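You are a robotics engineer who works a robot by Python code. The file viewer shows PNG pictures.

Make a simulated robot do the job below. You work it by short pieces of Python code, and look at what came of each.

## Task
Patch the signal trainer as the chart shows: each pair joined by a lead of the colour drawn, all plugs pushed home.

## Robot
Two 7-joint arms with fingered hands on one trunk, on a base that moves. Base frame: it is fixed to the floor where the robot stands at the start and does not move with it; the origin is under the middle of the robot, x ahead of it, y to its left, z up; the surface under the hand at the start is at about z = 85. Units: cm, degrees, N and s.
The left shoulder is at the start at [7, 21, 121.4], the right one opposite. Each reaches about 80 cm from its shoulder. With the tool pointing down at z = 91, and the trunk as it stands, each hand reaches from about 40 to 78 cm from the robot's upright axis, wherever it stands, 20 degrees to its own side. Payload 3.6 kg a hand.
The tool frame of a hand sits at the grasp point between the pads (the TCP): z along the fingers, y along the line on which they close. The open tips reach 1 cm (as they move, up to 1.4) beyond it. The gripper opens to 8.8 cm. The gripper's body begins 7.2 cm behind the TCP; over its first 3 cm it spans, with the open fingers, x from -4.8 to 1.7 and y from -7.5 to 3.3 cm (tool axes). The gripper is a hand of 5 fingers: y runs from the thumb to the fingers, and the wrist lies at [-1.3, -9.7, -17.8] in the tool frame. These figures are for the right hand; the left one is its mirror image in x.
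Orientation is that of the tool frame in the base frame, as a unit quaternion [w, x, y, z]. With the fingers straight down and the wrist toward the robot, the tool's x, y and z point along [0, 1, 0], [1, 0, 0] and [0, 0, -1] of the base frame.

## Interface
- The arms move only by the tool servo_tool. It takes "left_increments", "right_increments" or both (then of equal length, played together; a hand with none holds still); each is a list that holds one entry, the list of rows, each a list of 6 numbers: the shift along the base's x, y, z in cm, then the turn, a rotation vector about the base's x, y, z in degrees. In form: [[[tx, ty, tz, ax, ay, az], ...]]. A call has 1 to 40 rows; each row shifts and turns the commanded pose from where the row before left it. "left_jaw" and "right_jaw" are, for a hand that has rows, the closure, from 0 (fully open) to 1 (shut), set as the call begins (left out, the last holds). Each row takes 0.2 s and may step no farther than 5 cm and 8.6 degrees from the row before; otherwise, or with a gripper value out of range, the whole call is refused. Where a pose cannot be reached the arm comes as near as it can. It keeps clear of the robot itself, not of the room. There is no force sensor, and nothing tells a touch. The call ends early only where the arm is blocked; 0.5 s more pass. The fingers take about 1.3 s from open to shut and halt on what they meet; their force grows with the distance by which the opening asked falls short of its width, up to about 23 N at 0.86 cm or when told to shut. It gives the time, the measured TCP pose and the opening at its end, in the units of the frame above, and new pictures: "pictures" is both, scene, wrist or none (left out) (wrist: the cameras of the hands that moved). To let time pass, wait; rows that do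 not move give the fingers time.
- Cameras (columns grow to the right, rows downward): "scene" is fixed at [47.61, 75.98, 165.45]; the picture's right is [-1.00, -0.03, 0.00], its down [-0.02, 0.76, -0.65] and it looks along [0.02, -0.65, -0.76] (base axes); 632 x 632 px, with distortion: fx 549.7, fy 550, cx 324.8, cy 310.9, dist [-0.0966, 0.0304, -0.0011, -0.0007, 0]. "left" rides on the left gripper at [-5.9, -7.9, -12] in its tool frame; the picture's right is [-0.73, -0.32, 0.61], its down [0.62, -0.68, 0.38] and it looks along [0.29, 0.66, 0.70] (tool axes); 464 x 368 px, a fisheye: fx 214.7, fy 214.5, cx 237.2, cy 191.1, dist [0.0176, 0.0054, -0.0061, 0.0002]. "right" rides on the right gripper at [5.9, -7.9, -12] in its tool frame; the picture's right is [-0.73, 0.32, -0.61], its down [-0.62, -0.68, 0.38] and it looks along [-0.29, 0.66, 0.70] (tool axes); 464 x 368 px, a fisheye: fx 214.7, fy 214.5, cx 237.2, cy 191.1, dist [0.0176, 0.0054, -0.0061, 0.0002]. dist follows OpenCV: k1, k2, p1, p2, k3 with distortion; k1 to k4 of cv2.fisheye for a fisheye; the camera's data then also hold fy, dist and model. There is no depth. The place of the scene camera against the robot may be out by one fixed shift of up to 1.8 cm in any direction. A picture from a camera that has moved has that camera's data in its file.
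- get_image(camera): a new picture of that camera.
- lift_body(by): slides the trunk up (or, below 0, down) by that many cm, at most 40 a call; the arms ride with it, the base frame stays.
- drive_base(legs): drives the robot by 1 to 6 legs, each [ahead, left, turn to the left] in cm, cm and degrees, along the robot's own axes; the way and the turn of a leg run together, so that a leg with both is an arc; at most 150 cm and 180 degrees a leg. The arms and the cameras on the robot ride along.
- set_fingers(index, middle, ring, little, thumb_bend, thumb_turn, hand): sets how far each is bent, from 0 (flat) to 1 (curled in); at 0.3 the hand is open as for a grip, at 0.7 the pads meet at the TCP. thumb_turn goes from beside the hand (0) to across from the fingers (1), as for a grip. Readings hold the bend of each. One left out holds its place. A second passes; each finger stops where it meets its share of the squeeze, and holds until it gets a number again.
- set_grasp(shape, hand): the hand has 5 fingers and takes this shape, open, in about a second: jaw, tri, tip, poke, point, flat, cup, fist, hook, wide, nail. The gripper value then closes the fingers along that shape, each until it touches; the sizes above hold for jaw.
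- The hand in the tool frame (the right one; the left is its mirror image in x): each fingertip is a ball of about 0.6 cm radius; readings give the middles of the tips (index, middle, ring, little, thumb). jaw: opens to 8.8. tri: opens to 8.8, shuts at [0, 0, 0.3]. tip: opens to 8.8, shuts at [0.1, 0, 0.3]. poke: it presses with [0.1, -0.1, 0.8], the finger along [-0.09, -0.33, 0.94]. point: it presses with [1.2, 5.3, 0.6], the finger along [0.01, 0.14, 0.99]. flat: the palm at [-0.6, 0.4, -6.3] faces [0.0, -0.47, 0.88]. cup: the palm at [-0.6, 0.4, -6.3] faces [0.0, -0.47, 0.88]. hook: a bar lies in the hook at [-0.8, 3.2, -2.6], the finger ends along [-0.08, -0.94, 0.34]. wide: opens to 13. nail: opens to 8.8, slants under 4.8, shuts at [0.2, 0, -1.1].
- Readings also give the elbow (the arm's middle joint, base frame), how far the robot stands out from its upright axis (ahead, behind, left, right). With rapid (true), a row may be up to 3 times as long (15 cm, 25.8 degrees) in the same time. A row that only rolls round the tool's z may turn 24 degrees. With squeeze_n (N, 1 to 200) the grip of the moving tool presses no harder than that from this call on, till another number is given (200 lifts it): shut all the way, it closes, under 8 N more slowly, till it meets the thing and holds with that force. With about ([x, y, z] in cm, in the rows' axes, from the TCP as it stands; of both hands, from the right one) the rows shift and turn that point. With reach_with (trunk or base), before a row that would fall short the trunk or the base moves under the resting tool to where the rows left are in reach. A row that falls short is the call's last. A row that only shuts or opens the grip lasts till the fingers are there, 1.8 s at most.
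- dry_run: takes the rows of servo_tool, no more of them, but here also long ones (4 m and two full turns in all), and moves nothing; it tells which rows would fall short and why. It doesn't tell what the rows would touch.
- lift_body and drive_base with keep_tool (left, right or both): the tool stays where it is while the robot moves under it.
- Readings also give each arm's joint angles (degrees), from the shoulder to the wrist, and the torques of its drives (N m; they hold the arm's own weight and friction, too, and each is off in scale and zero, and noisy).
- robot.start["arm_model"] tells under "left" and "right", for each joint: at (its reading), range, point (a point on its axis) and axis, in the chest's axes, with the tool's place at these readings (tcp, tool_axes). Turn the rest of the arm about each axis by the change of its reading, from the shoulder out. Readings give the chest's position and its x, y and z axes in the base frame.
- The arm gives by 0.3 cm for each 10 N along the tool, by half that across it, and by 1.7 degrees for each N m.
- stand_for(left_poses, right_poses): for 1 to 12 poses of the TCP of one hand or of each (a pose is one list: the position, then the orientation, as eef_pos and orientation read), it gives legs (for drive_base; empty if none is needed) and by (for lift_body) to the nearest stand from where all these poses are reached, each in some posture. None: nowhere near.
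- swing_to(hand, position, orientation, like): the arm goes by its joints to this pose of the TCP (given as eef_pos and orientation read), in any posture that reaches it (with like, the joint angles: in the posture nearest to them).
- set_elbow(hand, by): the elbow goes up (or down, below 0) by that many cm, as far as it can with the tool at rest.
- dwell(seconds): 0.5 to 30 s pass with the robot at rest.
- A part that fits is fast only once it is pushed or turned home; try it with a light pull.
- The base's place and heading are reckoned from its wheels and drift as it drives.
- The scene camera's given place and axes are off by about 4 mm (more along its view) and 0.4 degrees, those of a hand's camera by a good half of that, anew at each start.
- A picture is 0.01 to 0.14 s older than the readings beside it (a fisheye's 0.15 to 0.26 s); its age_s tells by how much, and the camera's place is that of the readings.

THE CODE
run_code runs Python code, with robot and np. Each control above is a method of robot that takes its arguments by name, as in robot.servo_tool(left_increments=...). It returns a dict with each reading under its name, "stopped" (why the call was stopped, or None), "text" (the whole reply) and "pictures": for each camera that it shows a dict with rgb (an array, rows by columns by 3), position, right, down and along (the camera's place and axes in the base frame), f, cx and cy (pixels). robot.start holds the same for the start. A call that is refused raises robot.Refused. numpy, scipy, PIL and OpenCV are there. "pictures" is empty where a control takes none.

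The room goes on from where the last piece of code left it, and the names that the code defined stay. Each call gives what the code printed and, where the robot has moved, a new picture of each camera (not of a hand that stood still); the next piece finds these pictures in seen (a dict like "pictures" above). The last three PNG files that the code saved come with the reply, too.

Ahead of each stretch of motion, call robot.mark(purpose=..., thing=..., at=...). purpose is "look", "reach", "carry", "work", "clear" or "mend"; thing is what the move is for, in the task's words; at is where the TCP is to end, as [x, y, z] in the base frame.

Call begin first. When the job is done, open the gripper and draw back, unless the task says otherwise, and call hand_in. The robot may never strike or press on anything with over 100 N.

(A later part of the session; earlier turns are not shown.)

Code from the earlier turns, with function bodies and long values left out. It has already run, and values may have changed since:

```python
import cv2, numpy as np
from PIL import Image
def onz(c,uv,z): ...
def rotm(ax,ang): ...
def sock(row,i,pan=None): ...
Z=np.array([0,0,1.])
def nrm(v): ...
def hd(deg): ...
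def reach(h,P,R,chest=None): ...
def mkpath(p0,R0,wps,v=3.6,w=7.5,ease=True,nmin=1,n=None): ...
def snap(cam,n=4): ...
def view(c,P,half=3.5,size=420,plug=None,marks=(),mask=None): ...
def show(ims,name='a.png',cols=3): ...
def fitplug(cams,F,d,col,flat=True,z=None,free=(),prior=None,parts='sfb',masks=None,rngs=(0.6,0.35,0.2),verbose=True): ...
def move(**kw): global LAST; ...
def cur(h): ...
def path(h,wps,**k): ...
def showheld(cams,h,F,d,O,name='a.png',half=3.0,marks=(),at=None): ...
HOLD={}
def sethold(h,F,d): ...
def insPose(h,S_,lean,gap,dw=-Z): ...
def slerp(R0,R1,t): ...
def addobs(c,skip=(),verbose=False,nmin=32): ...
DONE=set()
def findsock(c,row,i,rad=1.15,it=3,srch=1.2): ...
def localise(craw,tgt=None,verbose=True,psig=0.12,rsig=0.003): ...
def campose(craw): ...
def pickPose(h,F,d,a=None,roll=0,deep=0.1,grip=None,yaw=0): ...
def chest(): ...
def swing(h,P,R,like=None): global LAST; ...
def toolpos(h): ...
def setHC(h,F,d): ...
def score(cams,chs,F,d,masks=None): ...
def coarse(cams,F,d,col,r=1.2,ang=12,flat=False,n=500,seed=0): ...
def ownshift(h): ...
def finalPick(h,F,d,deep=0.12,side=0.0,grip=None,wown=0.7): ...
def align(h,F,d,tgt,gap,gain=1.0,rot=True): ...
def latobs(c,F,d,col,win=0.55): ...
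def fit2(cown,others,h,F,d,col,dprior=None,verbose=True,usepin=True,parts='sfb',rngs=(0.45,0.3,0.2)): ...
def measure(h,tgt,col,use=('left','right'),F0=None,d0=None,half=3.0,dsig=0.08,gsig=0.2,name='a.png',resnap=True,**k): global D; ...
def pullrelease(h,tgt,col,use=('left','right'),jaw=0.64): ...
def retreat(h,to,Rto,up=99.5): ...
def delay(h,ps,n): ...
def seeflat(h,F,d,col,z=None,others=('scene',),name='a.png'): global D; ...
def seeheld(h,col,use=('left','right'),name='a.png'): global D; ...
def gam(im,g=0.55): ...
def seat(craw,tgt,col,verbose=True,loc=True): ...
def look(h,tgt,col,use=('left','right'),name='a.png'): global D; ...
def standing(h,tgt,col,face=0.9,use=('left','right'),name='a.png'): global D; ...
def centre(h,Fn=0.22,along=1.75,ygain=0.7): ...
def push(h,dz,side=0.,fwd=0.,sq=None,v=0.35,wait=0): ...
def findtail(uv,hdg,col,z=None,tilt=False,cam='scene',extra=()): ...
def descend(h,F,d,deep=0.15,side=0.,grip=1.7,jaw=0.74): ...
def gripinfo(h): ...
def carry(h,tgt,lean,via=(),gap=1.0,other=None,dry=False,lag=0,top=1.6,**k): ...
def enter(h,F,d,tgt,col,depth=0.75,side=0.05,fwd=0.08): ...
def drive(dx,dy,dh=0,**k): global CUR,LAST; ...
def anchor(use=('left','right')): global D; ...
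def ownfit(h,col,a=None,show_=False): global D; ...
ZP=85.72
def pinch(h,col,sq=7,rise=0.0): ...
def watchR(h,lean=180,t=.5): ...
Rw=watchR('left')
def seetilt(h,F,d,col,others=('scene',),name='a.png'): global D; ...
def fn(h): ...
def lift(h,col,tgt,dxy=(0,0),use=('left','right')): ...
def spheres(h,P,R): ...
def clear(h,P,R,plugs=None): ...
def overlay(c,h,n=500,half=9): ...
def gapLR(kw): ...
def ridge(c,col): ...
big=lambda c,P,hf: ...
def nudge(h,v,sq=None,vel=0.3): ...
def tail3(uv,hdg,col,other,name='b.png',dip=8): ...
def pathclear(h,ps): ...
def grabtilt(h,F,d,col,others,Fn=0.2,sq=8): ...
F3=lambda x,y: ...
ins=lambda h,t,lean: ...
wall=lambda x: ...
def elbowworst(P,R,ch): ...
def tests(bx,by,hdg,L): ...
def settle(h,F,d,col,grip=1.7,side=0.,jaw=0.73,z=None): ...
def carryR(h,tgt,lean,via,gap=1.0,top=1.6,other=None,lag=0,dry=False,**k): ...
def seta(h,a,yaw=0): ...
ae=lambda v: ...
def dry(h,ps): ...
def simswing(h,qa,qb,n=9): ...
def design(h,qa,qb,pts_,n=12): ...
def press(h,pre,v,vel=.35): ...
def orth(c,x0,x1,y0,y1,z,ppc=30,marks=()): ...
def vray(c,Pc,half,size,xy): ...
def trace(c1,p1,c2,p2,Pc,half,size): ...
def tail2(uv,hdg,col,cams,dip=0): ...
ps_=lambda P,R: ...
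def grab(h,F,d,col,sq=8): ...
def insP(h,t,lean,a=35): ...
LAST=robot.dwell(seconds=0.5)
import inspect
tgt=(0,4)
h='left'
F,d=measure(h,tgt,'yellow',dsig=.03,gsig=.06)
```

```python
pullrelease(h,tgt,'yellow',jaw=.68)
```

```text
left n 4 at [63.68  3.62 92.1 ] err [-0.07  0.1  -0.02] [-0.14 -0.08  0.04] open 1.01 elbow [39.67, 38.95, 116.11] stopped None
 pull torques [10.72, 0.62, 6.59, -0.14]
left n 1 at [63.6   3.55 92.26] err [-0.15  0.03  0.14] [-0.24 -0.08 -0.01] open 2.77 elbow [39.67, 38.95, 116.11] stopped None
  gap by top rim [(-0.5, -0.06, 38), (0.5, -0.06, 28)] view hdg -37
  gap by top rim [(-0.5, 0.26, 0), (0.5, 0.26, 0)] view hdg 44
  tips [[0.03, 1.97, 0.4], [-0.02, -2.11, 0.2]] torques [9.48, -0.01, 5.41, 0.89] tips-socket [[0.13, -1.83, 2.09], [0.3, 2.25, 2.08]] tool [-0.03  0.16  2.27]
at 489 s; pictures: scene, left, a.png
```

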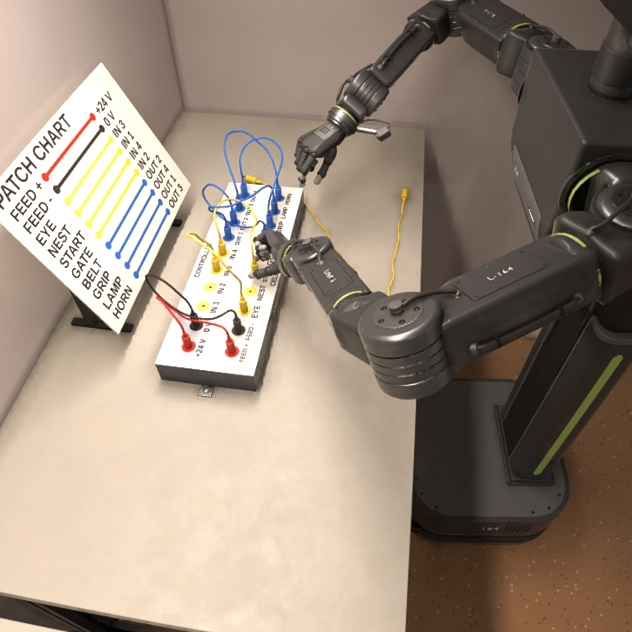

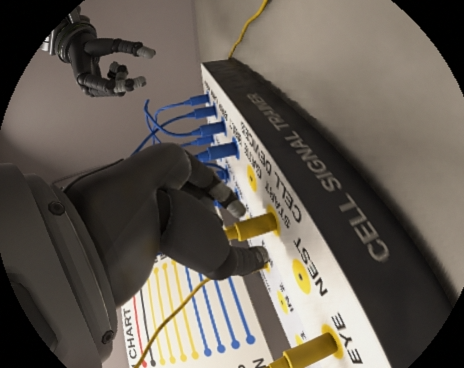

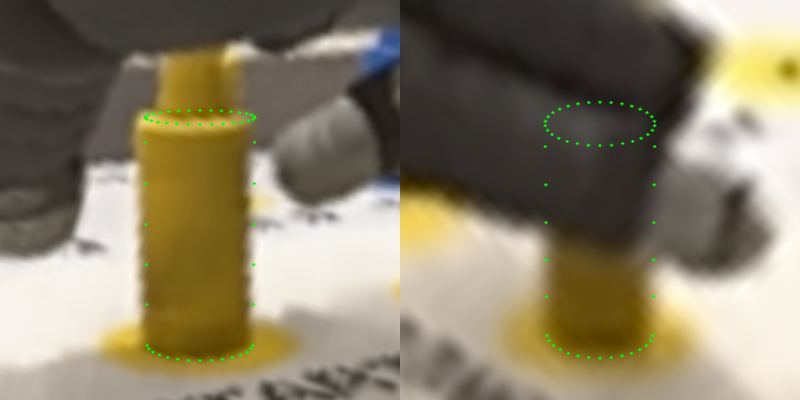

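```python
DONE.add((0,4))
cr=localise(snap('right',5),verbose=False)
Fc,dc=coarse([cr],np.array([45.7,-1.8,ZP]),hd(113),'yellow',r=.8,ang=12,flat=True,n=400)
Fc,dc=fitplug([cr],Fc,dc,'yellow',z=ZP,rngs=(.3,.2,.2))
show([view(cr,Fc-1.3*dc,4,400,plug=(Fc,dc))],'a.png')
ch=chest(); P,Rp=pickPose('right',Fc,dc,a=36); print(P,reach('right',P,Rp,ch),clear('right',P,Rp))
p,R=cur('left'); PWL=np.array([61,30.2,99.])
pl=path('left',[(p+[-2.6,.2,2],R),(np.array([56,6,98.]),slerp(R,Rw,.15)),(np.array([54.5,17,100.5]),slerp(R,Rw,.6)),(np.array([57,26,100.]),Rw),(PWL,Rw)])
pr_,Rr=cur('right')
pr=path('right',[(np.array([48.5,-9,96.]),slerp(Rr,Rp,.6)),(P+[0,-.5,5],Rp),(P+[0,0,1.4],Rp)])
print(len(pl),len(pr))
for dl in(3,5,7):
    kw=dict(left=pl,right=delay('right',pr,dl)); print(dl,gapLR(kw))
move(dry=True,**kw); pathclear('left',pl[::2]); pathclear('right',pr[::2])
```

```text
F [45.65 -1.41 85.72] d [-0.4, 0.917, 0.0] hdg 113.6 {} n [38] med px [0.16] sd [0.02 0.03 0.  ] [0.89 0.17]
[46.48 -3.16 85.83] (array([ 21.45,  50.53, -50.94, 116.09,  59.55, -39.44,  34.37]), np.float64(0.0070111813895406)) panel 5.72 mL | table 0.46 pL tips -0.11 -0.11 | plug 9.84 mL-(0, 7)
14 9
3 12.9
5 12.9
7 12.9
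dry: 16 rows; every row is in reach
[62.5  3.6 93.1] panel 2.17 tT | table 7.80 pI tips 7.21 7.14 | plug 0.78 tT-(0, 4)
[57.1  5.  97. ] panel 6.33 tT | table 9.00 tI tips 11.29 10.98 | plug 5.99 tI-(0, 4)
[55.2  8.9 99.2] panel 9.17 tT | table 9.00 tI tips 13.65 12.95 | plug 9.20 tI-(0, 4)
[ 54.6  14.9 100.4] panel 10.86 tT | table 9.00 tI tips 14.95 13.92 | plug 10.49 tI-(0, 2)
[ 54.9  20.1 100.4] panel 11.13 tI | table 9.00 tI tips 15.08 13.85 | plug 10.56 tI-(0, 1)
[ 56.6  25.  100.1] panel 10.32 tI | table 9.00 tI tips 14.75 13.47 | plug 9.30 tI-(0, 0)
[59.9 29.3 99.3] panel 8.99 tT | table 9.00 tI tips 13.93 12.66 | plug 8.37 tI-(0, 0)
[ 53.2 -14.4  98. ] panel 7.96 tT | table 9.00 tI tips 12.59 11.37 | plug 7.34 tI-(0, 8)
[ 50.3 -11.6  97.2] panel 8.61 tI | table 9.00 tI tips 11.64 10.71 | plug 9.27 pL-(0, 8)
[48.  -8.  95.4] panel 8.79 pL | table 9.00 tI tips 9.74 9.21 | plug 9.77 mL-(0, 8)
[46.5 -3.7 91.1] panel 6.58 mL | table 5.78 pR tips 5.17 5.15 | plug 9.64 mL-(0, 7)
[46.5 -3.2 87.2] panel 5.72 mL | table 1.86 pL tips 1.29 1.29 | plug 9.72 mL-(0, 7)
at 489 s; pictures: scene, a.png
```

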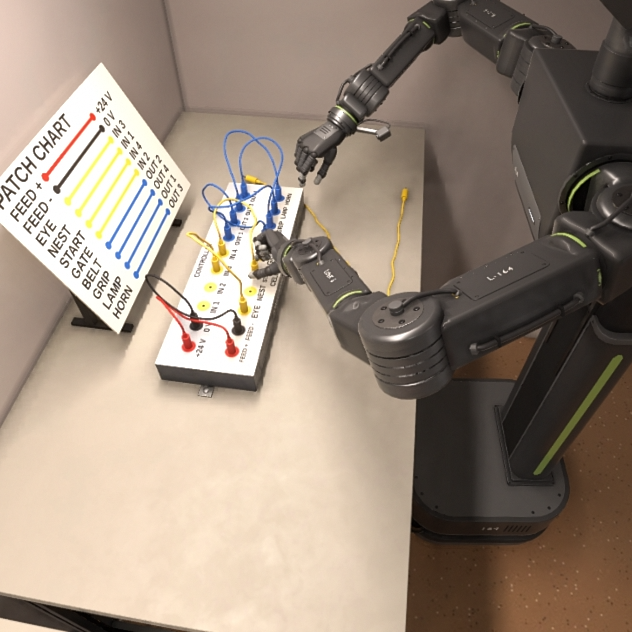

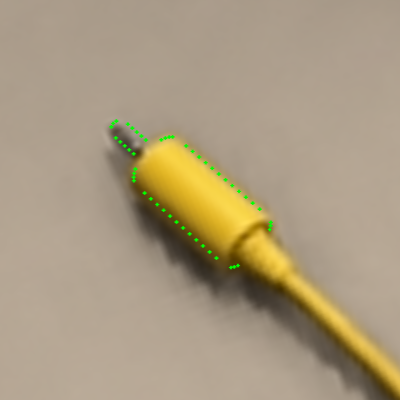

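```python
print(elbowworst(P,Rp,ch),elbowworst(*pr[3],ch))
kw=dict(left=pl,right=delay('right',pr,5))
robot.mark(purpose="reach",thing="plug of the next yellow lead",at=(P+[0,0,1.4]).tolist())
move(**kw,right_jaw=.68)
h='right'; F,d=seeflat(h,Fc,dc,'yellow'); print(LAST['right_joint angles'])
```

```text
9.68717009658875 5.3187506402703715
left n 14 at [61.15 30.48 99.01] err [0.15 0.28 0.01] [0.31 0.13 0.16] open 2.77 elbow [25.4, 53.78, 122.51] stopped None
right n 14 at [46.62 -2.98 87.43] err [0.14 0.18 0.2 ] [-0.15  0.23  0.13] open 2.9 elbow [29.5, -41.02, 113.67] stopped None
F [45.68 -1.38 85.72] d [-0.398, 0.917, -0.0] hdg 113.5 {} n [20] med px [0.13] sd [0.02 0.02 0.  ] [0.95 0.17]
  ownshift [-0.14  0.19 -0.08] yaw off 0.2
[68.1, 57.7, -105.9, 118.3, 44.8, -17.8, 70.5]
at 493 s; pictures: scene, right, left, a.png
```

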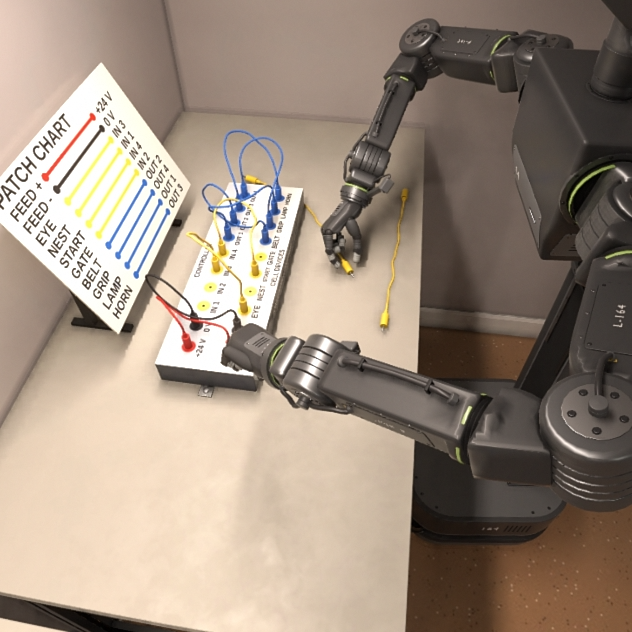

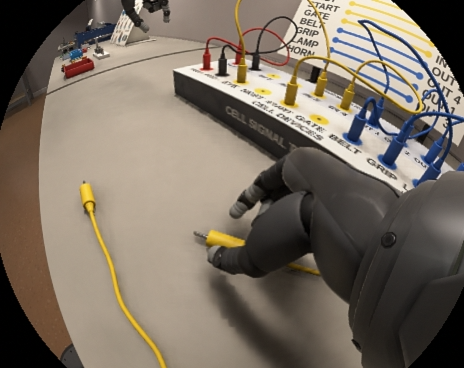

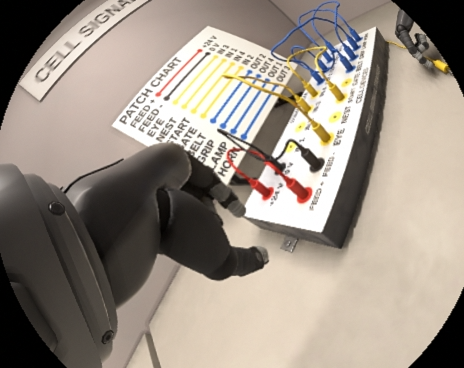

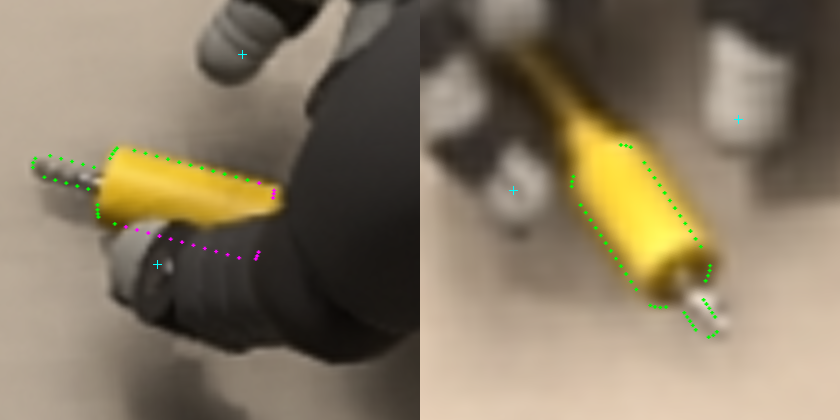

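```python
F,d=grab('right',F,d,'yellow')
```

```text
settle 0 to go [ 0.05 -0.29 -1.33] rem 1.33
right n 4 at [46.68 -3.22 85.92] err [0.15 0.23 0.02] [-0.15  0.23  0.13] open 2.49 elbow [29.27, -40.43, 113.27] stopped None
  settle 1 to go [-0.06 -0.02  0.01] rem -0.01
  grip: tips [[0.03, 1.66, 0.25], [0.04, -1.74, 0.18]] along 1.76 F.n 0.29 a 36.1 yaw 0.2 opening 2.49
[85.73 85.81]
right n 1 at [46.68 -3.23 85.97] err [0.15 0.22 0.07] [-0.15  0.23  0.13] open 0.77 elbow [29.27, -40.43, 113.27] stopped None
  grip: tips [[-0.03, 1.03, 0.39], [0.08, -1.29, 0.26]] along 1.65 F.n 0.19 a 36.1 yaw 0.6 opening 0.77
at 495 s; pictures: scene, right, a.png
```

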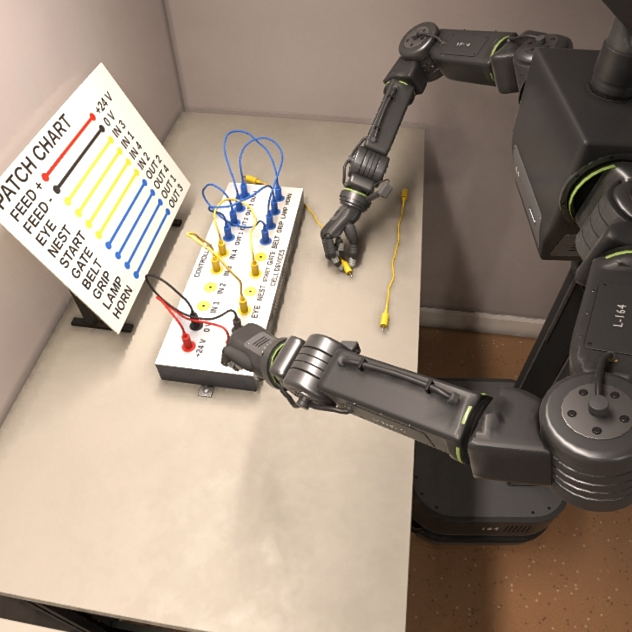

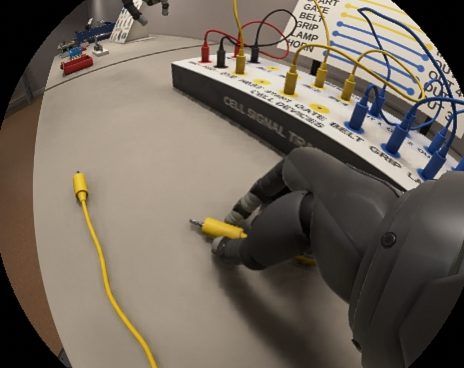

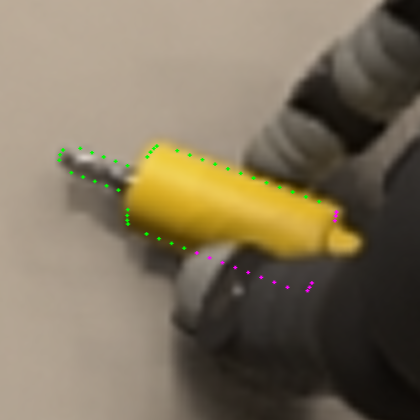

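```python
tgt=(1,3)
F,d=lift('right','yellow',tgt,dxy=(-1,2.5),use=('right','scene'))
print(HOLD['right'])
```

```text
right n 7 at [45.6  -0.71 90.43] err [0.07 0.24 0.03] [-0.11  0.08  0.08] open 0.89 elbow [29.8, -40.7, 114.55] stopped None
  F [44.74  1.06 90.27] cam-tool [ 1.55 -0.06  1.21] [0.84, -0.029, 0.541]
  grip: tips [[0.05, 0.97, 0.38], [0.12, -1.15, 0.31]] along 1.70 F.n 0.18 a 32.8 yaw -1.7 opening 0.89
(array([ 1.5 , -0.08,  1.28]), array([ 0.84, -0.03,  0.54]))
at 497 s; pictures: scene, right, a.png
```

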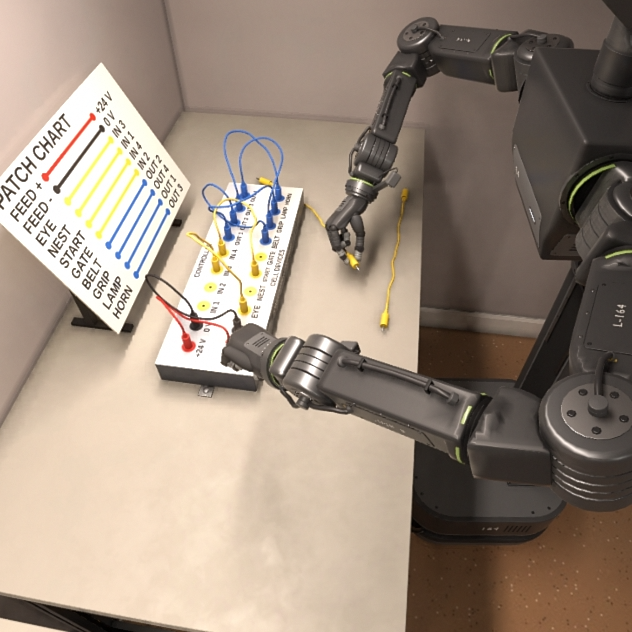

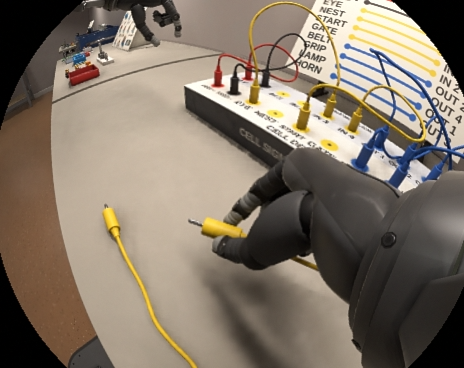

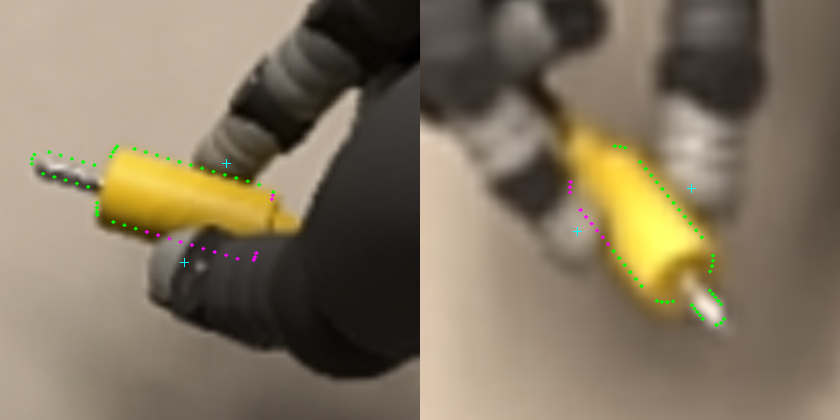

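```python
p,R=cur(h)
up=rotm(nrm(np.cross(hd(110),Z)),np.radians(12))
print(up@hd(110))
R2=rotm(Z,np.radians(-6))@up@R
ps=path(h,[(np.array([41.5,10.5,93.5]),R2)],v=2.0)
ps2=mkpath(*ps[-1],[(np.array([39.5,22,98.]),R2)],v=2.0)
print(dry(h,ps+ps2),gapLR(dict(right=ps+ps2,left=[cur('left')])))
move(right=ps)
S=snap('scene'); Image.fromarray(np.clip(S['rgb'][100:400,180:480],0,255).astype(np.uint8)).resize((1050,1050),Image.LANCZOS).save('a.png')
```

```text
[-0.33  0.92  0.21]
OK 11.9
right n 8 at [41.55 10.75 93.47] err [ 0.05  0.25 -0.03] [0.01 0.02 0.18] open 1.09 elbow [31.29, -34.83, 105.87] stopped None
at 500 s; pictures: scene, right, a.png
```

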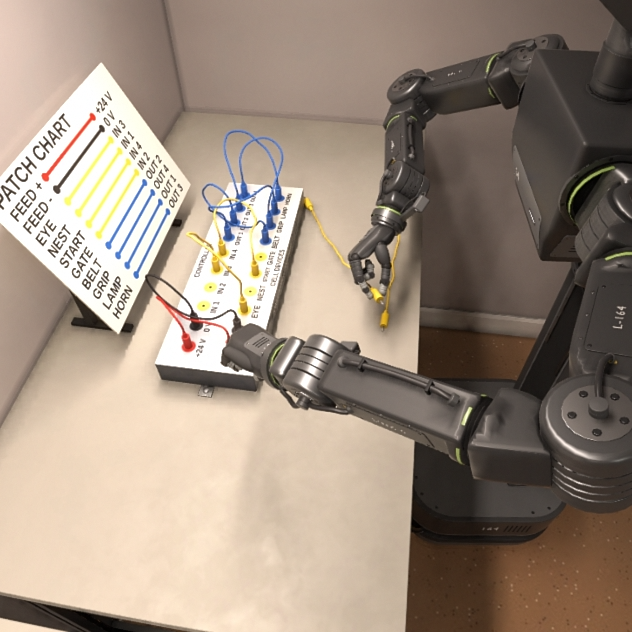

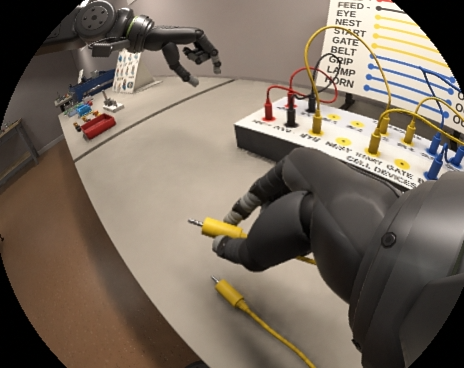

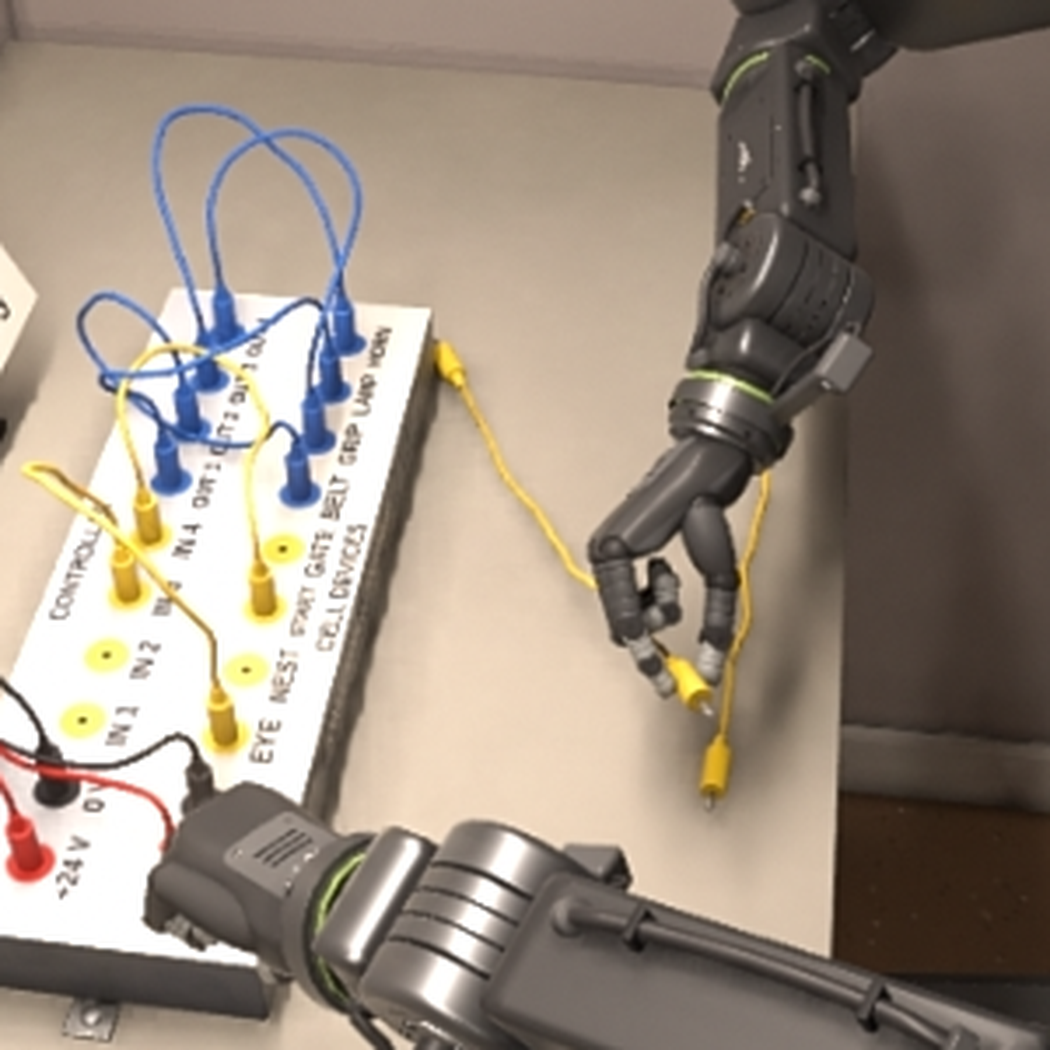

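```python
p,R=cur(h); Ph,Rh=insPose(h,sock(*tgt),174,1.0); print(Ph,clear(h,Ph-[0,0,2.4],Rh))
for A_ in([37,23.5,97.],[38,23,98.],[39,22.5,99.]):
    ps=path(h,[(np.array(A_),R),(np.array([45,18,100.]),slerp(R,Rh,.35)),(np.array([54,10,99.]),slerp(R,Rh,.8)),(np.array([59,9,97.5]),Rh)],v=3.0)
    print(A_,len(ps),dry(h,ps),gapLR(dict(right=ps,left=[cur('left')])))
```

```text
[71.51  7.37 94.43] panel 1.14 tT | table 6.41 cam tips 6.22 6.11 | plug 0.65 cT-(0, 4)
[37, 23.5, 97.0] 22 OK 10.8
[38, 23, 98.0] 22 OK 10.7
[39, 22.5, 99.0] 22 OK 10.7
at 500 s; pictures: scene
```

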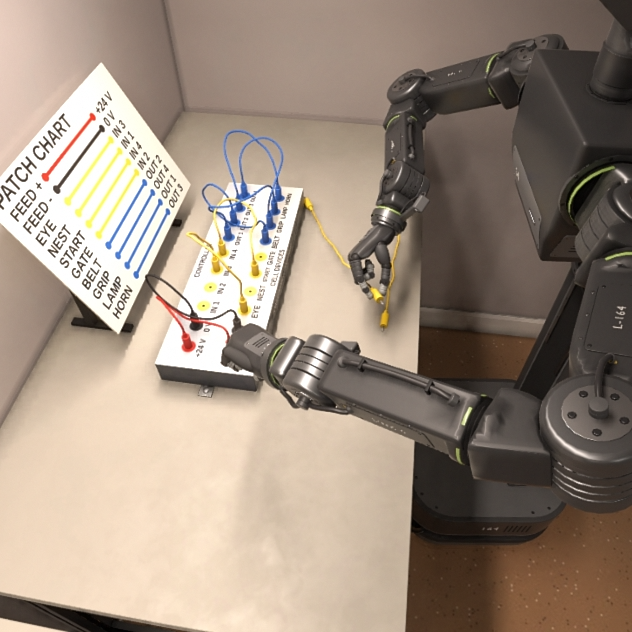

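```python
ps=path(h,[(np.array([37,23.5,97.5]),R),(np.array([45,18,100.]),slerp(R,Rh,.35)),(np.array([53,10.5,99.]),slerp(R,Rh,.8)),(np.array([58,9,97.8]),Rh)],v=3.0)
robot.mark(purpose="carry",thing="yellow plug to IN 2",at=Ph.tolist())
move(right=ps); print(LAST['right_joint angles'])
F,d=seeheld(h,'yellow',('right','left'),) 
S=snap('scene'); Image.fromarray(np.clip(S['rgb'][100:400,150:450],0,255).astype(np.uint8)).resize((1050,1050),Image.LANCZOS).save('b.png')
Image.fromarray(np.clip(snap('left')['rgb'],0,255).astype(np.uint8)).resize((1160,920),Image.LANCZOS).save('c.png')
```

```text
right n 22 at [58.24  9.36 97.72] err [ 0.24  0.36 -0.08] [-0.15  0.21 -0.01] open 1.15 elbow [41.76, -25.62, 121.14] stopped None
[91.6, 21.4, -117.6, 115.5, 2.4, -54.6, 36.5]
  F [58.13  9.45 95.92] cam-tool [ 1.6  -0.04  0.98] [0.933, 0.039, 0.359]
  grip: tips [[0.05, 0.82, 0.23], [0.08, -1.32, 0.18]] along 1.72 F.n 0.34 a 21.0 yaw 2.2 opening 1.15
at 505 s; pictures: scene, right, a.png, b.png, c.png
```

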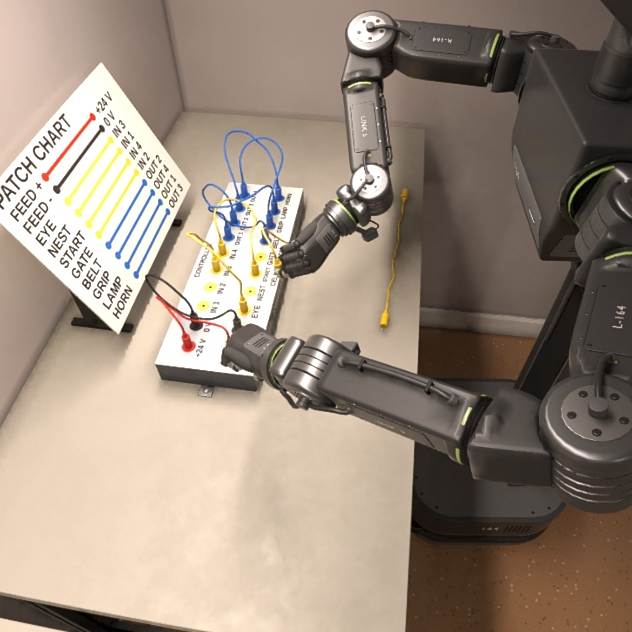

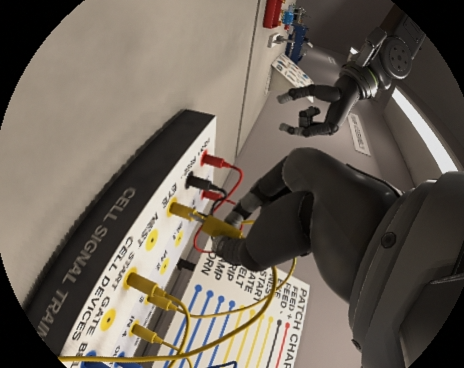

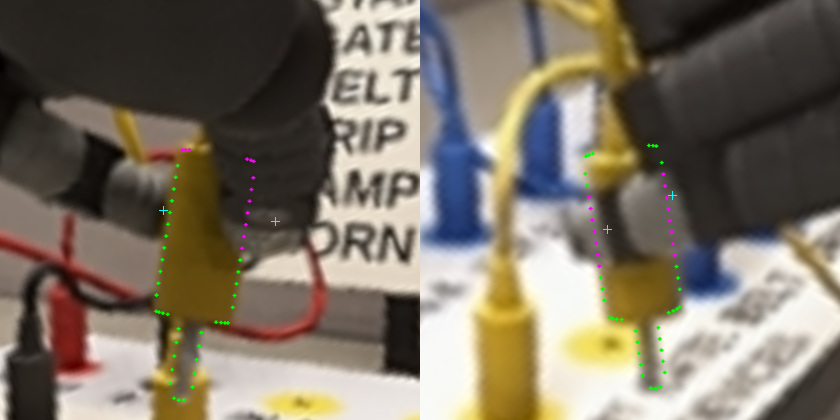

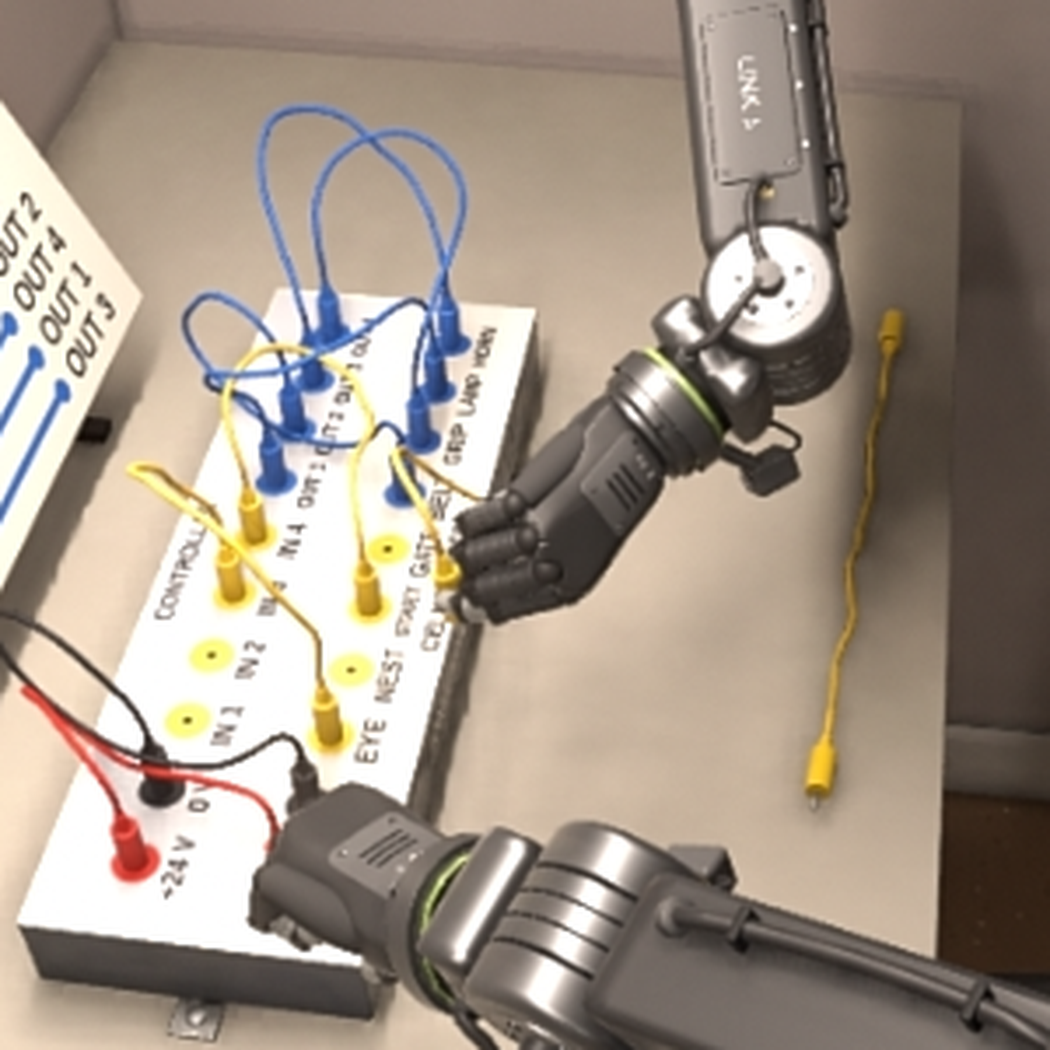

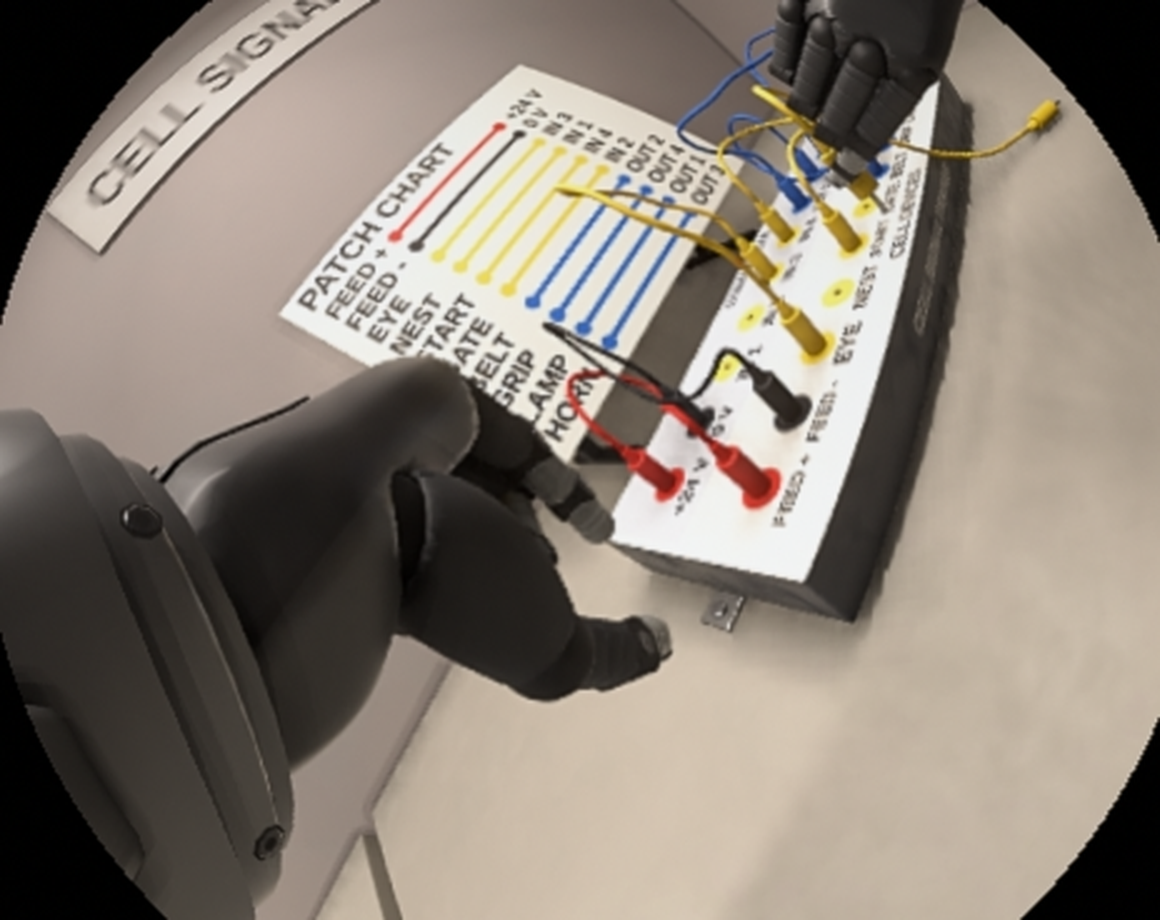

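```python
cl=localise(snap('left',4),verbose=False); print('tail',onz(cl,(418,47),ZP))
def insPart(h,S_,lean,gap,tilt):
    dw=nrm(-Z+np.tan(np.radians(tilt))*hd(lean)); return insPose(h,S_,lean,gap,dw)
S_=sock(*tgt)
for lean in(166,170,174):
    for tl in(4,6):
        P,R=insPart(h,S_,lean,1.0,tl); print(lean,tl,P,clear(h,P-[.3,0,2.4],R),'cam',P+R@[5.9,-7.9,-12])
```

```text
tail [[ 48.92 -12.48  85.72]]
166 4 [71.76  7.36 94.27] panel 1.00 tI | table 5.08 cam tips 5.97 6.12 | plug 0.70 cT-(0, 4) cam [56.96  2.64 94.38]
166 6 [71.87  7.33 94.27] panel 0.99 tI | table 5.54 cam tips 5.96 6.11 | plug 0.81 cT-(0, 4) cam [57.08  2.61 94.84]
170 4 [71.76  7.36 94.27] panel 0.82 cam | table 5.08 cam tips 5.97 6.12 | plug 0.27 cT-(0, 4) cam [57.32  1.62 94.38]
170 6 [71.87  7.34 94.27] panel 0.99 tI | table 5.54 cam tips 5.96 6.11 | plug 0.43 cT-(0, 4) cam [57.45  1.6  94.84]
174 4 [71.75  7.36 94.27] panel 0.49 cam | table 5.08 cam tips 5.97 6.12 | plug -0.09 cT-(0, 4) cam [57.76  0.63 94.38]
174 6 [71.86  7.35 94.27] panel 0.83 cam | table 5.54 cam tips 5.96 6.11 | plug 0.12 cT-(0, 4) cam [57.88  0.61 94.84]
at 505 s; pictures: none, as the robot has not moved
```

```python
Ph,Rh=insPart(h,S_,165,1.0,4)
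p,R=cur(h)
ps=path(h,[(np.array([64.5,8.6,97.]),slerp(R,Rh,.7)),(Ph+[-1.2,.2,1.2],Rh),(Ph,Rh)],v=2.2)
pathclear(h,ps)
if move(dry=True,right=ps):
    move(right=ps); F,d=measure(h,tgt,'yellow')
```

```text
[58.9  9.  97.7] panel 6.89 tT | table 9.00 tI tips 11.92 11.84 | plug 5.66 tI-(0, 2)
[60.7  8.9 97.6] panel 6.72 tT | table 9.00 tI tips 11.72 11.69 | plug 4.28 tI-(0, 2)
[62.6  8.8 97.3] panel 6.47 tI | table 9.00 tI tips 11.44 11.47 | plug 3.13 tI-(0, 2)
[64.5  8.6 97. ] panel 6.16 tI | table 9.00 tI tips 11.13 11.21 | plug 2.43 pI-(0, 2)
[66.4  8.3 96.7] panel 5.82 tI | table 9.00 tI tips 10.79 10.89 | plug 1.89 pI-(0, 2)
[68.4  8.  96.3] panel 5.39 tI | table 9.00 tI tips 10.36 10.49 | plug 2.45 pI-(0, 2)
[70.1  7.6 95.7] panel 4.80 tI | table 8.91 cam tips 9.77 9.92 | plug 2.34 mI-(0, 2)
[71.3  7.4 94.9] panel 3.75 cam | table 8.08 cam tips 8.97 9.13 | plug 1.79 tT-(1, 4)
[71.8  7.4 94.3] panel 2.98 cam | table 7.48 cam tips 8.37 8.52 | plug 1.53 iT-(1, 4)
dry: 9 rows; every row is in reach
right n 9 at [72.04  7.6  94.06] err [ 0.28  0.24 -0.21] [ 0.06  0.39 -0.04] open 0.89 elbow [42.63, -21.11, 117.75] stopped None
  own n 24 med 0.81 sd [0.03 0.01 0.03] [0.83 2.03]
    right p0.3:-0.14 p0.4:-0.12 p0.6:-0.09 p0.7:-0.07 p0.9:-0.03 p1.0:-0.01 p1.2:+0.02
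    left b-0.3:-0.02 b-0.1:+0.01 p0.7:-0.01 p0.9:+0.00 p1.0:+0.00 p1.2:+0.00
  cam-tool [ 1.41 -0.11  1.4 ] [0.797, -0.078, 0.599] | TIP-SOCKET [ 0.9  -0.17  0.87] face 2.23 tilt [ 9.28 -9.38]
  grip: tips [[0.09, 1.09, 0.31], [0.01, -1.2, 0.34]] along 1.73 F.n 0.27 a 36.8 yaw -4.5 opening 0.89
at 507 s; pictures: scene, right, a.png
```

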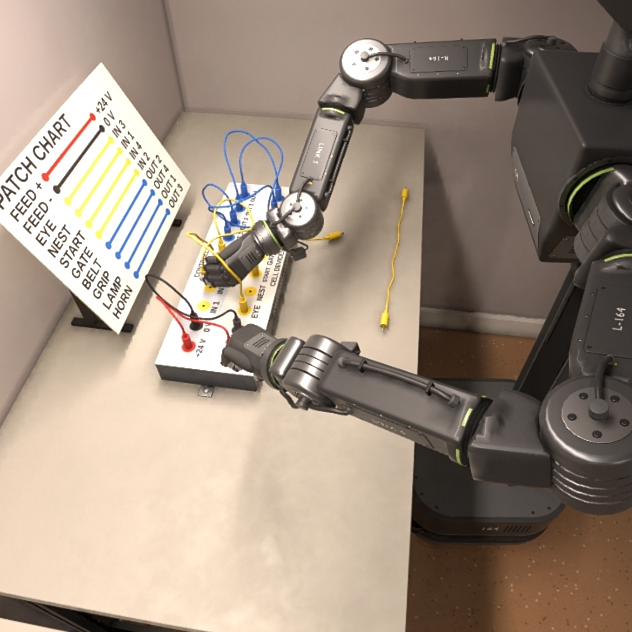

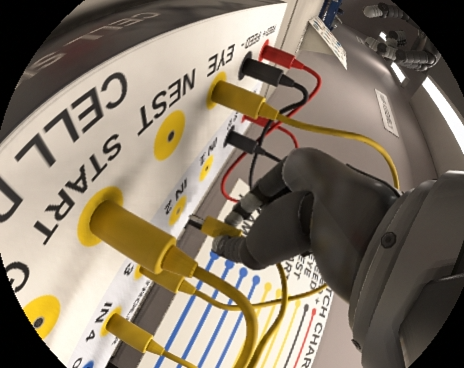

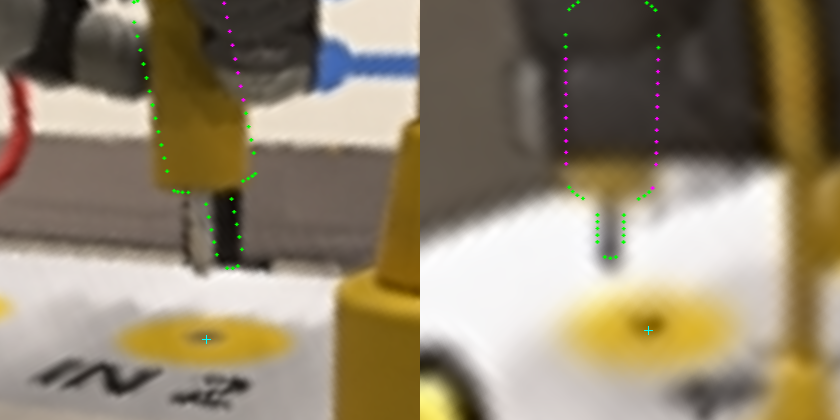

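```python
F,d=measure(h,tgt,'yellow',F0=S_+[.5,.25,2.33],d0=-Z,dsig=.06,gsig=.12,resnap=False)
```

```text
own n 24 med 0.80 sd [0.04 0.01 0.03] [0.86 2.11]
    right p0.3:-0.14 p0.4:-0.12 p0.6:-0.09 p0.7:-0.07 p0.9:-0.04 p1.0:-0.01 p1.2:+0.02
    left b-0.3:-0.06 b-0.1:+0.00 p0.7:-0.00 p0.9:+0.00 p1.0:+0.01 p1.2:+0.01
  cam-tool [ 1.41 -0.1   1.41] [0.805, -0.085, 0.586] | TIP-SOCKET [ 0.89 -0.17  0.85] face 2.22 tilt [ 8.35 -9.56]
  grip: tips [[0.09, 1.09, 0.31], [0.01, -1.2, 0.34]] along 1.74 F.n 0.31 a 35.9 yaw -4.9 opening 0.89
at 507 s; pictures: a.png
```

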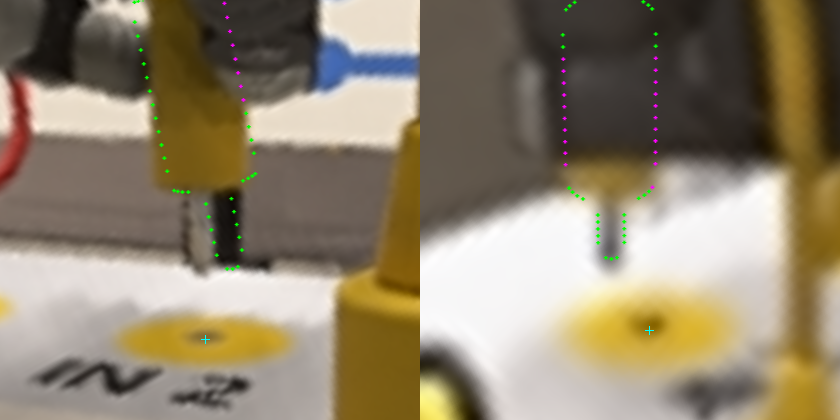

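```python
src=inspect.getsource(fit2).replace("if not usepin:","if usepin=='other': LO[0]=([],LO[0][1])\n        if not usepin:").replace("for s,tc,sg,_ in l]))","for s,tc,sg,_ in l],float))")
exec(src,globals())
F,d=measure(h,tgt,'yellow',F0=S_+[.5,.25,2.33],d0=-Z,dsig=.06,gsig=.12,resnap=False,usepin='other')
```

```text
own n 24 med 0.14 sd [0.03 0.01 0.02] [0.81 1.53]
    right 
    left b-0.3:+0.02 b-0.1:-0.01 p0.5:-0.01 p0.7:+0.00 p0.8:+0.00 p1.0:+0.01 p1.1:+0.01 p1.3:-0.01
  cam-tool [1.51 0.02 1.25] [0.89, 0.038, 0.454] | TIP-SOCKET [0.56 0.21 0.8 ] face 2.20 tilt [ 1.38 -0.58]
  grip: tips [[0.09, 1.09, 0.31], [0.01, -1.2, 0.34]] along 1.72 F.n 0.43 a 27.0 yaw 2.2 opening 0.89
at 507 s; pictures: a.png
```

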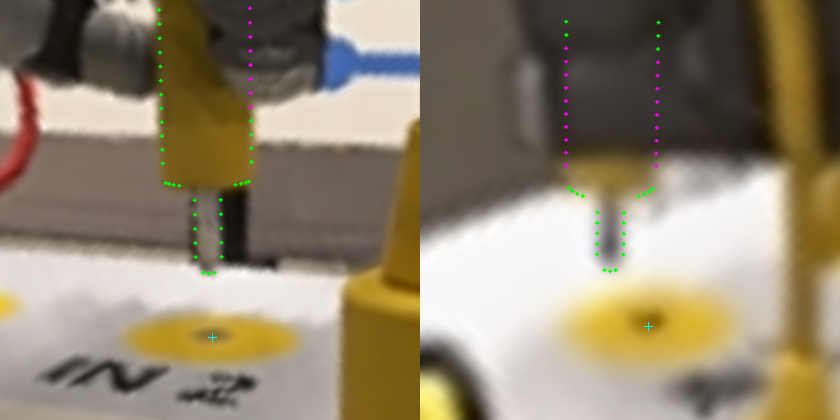

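```python
move(right=path(h,[align(h,F,d,tgt,0.3,.7)],v=.4,w=3))
F,d=measure(h,tgt,'yellow',dsig=.03,gsig=.06,usepin='other')
```

```text
right n 4 at [71.39  7.31 93.72] err [ 0.14  0.18 -0.06] [-0.11  0.07 -0.09] open 0.89 elbow [42.62, -21.42, 117.85] stopped None
  own n 25 med 0.16 sd [0.02 0.01 0.02] [0.7  1.04]
    right 
    left b-0.3:-0.02 b-0.1:+0.01 p0.5:-0.00 p0.7:-0.01 p0.8:-0.00 p1.0:-0.00 p1.1:-0.00 p1.3:+0.01
  cam-tool [1.51 0.   1.22] [0.893, 0.038, 0.449] | TIP-SOCKET [0.01 0.02 0.38] face 1.78 tilt [0.49 0.03]
  grip: tips [[0.09, 1.09, 0.31], [0.01, -1.2, 0.34]] along 1.71 F.n 0.41 a 26.7 yaw 2.2 opening 0.89
at 509 s; pictures: scene, right, a.png
```

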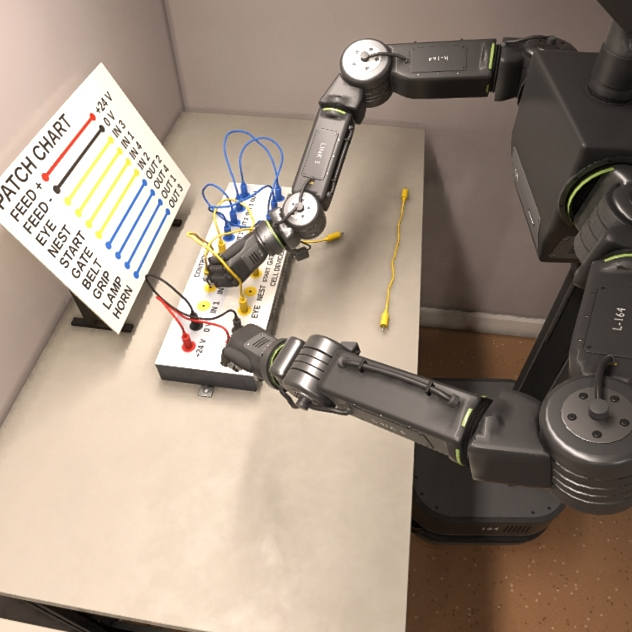

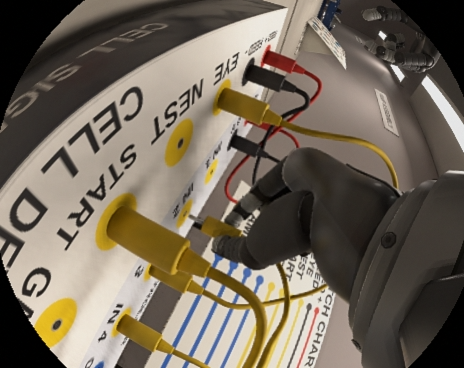

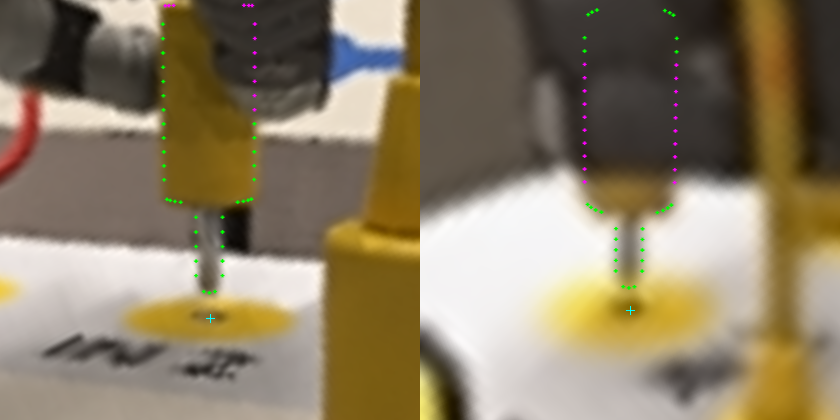

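```python
enter(h,F,d,tgt,'yellow',depth=.75)
```

```text
torques before [11.87, 0.04, 4.73, 0.05] tool [-0.4   0.19  3.68]
right n 5 at [71.4   7.34 92.64] err [ 0.09  0.3  -0.01] [-0.13 -0.09 -0.1 ] open 0.91 elbow [42.44, -21.23, 117.0] stopped None
  gap by top rim [(-0.5, 0.94, 25), (0.5, 0.04, 1)] view hdg 16
  gap by top rim [(-0.5, 0.36, 0), (0.5, 0.4, 0)] view hdg -48
  tips [[0.11, 0.95, 0.24], [0.05, -1.17, 0.26]] torques [9.35, 0.85, 2.89, 0.21] tips-socket [[0.06, 0.97, 2.4], [-0.41, -1.09, 2.53]] tool [-0.33  0.1   2.65]
at 510 s; pictures: scene, right, a.png
```

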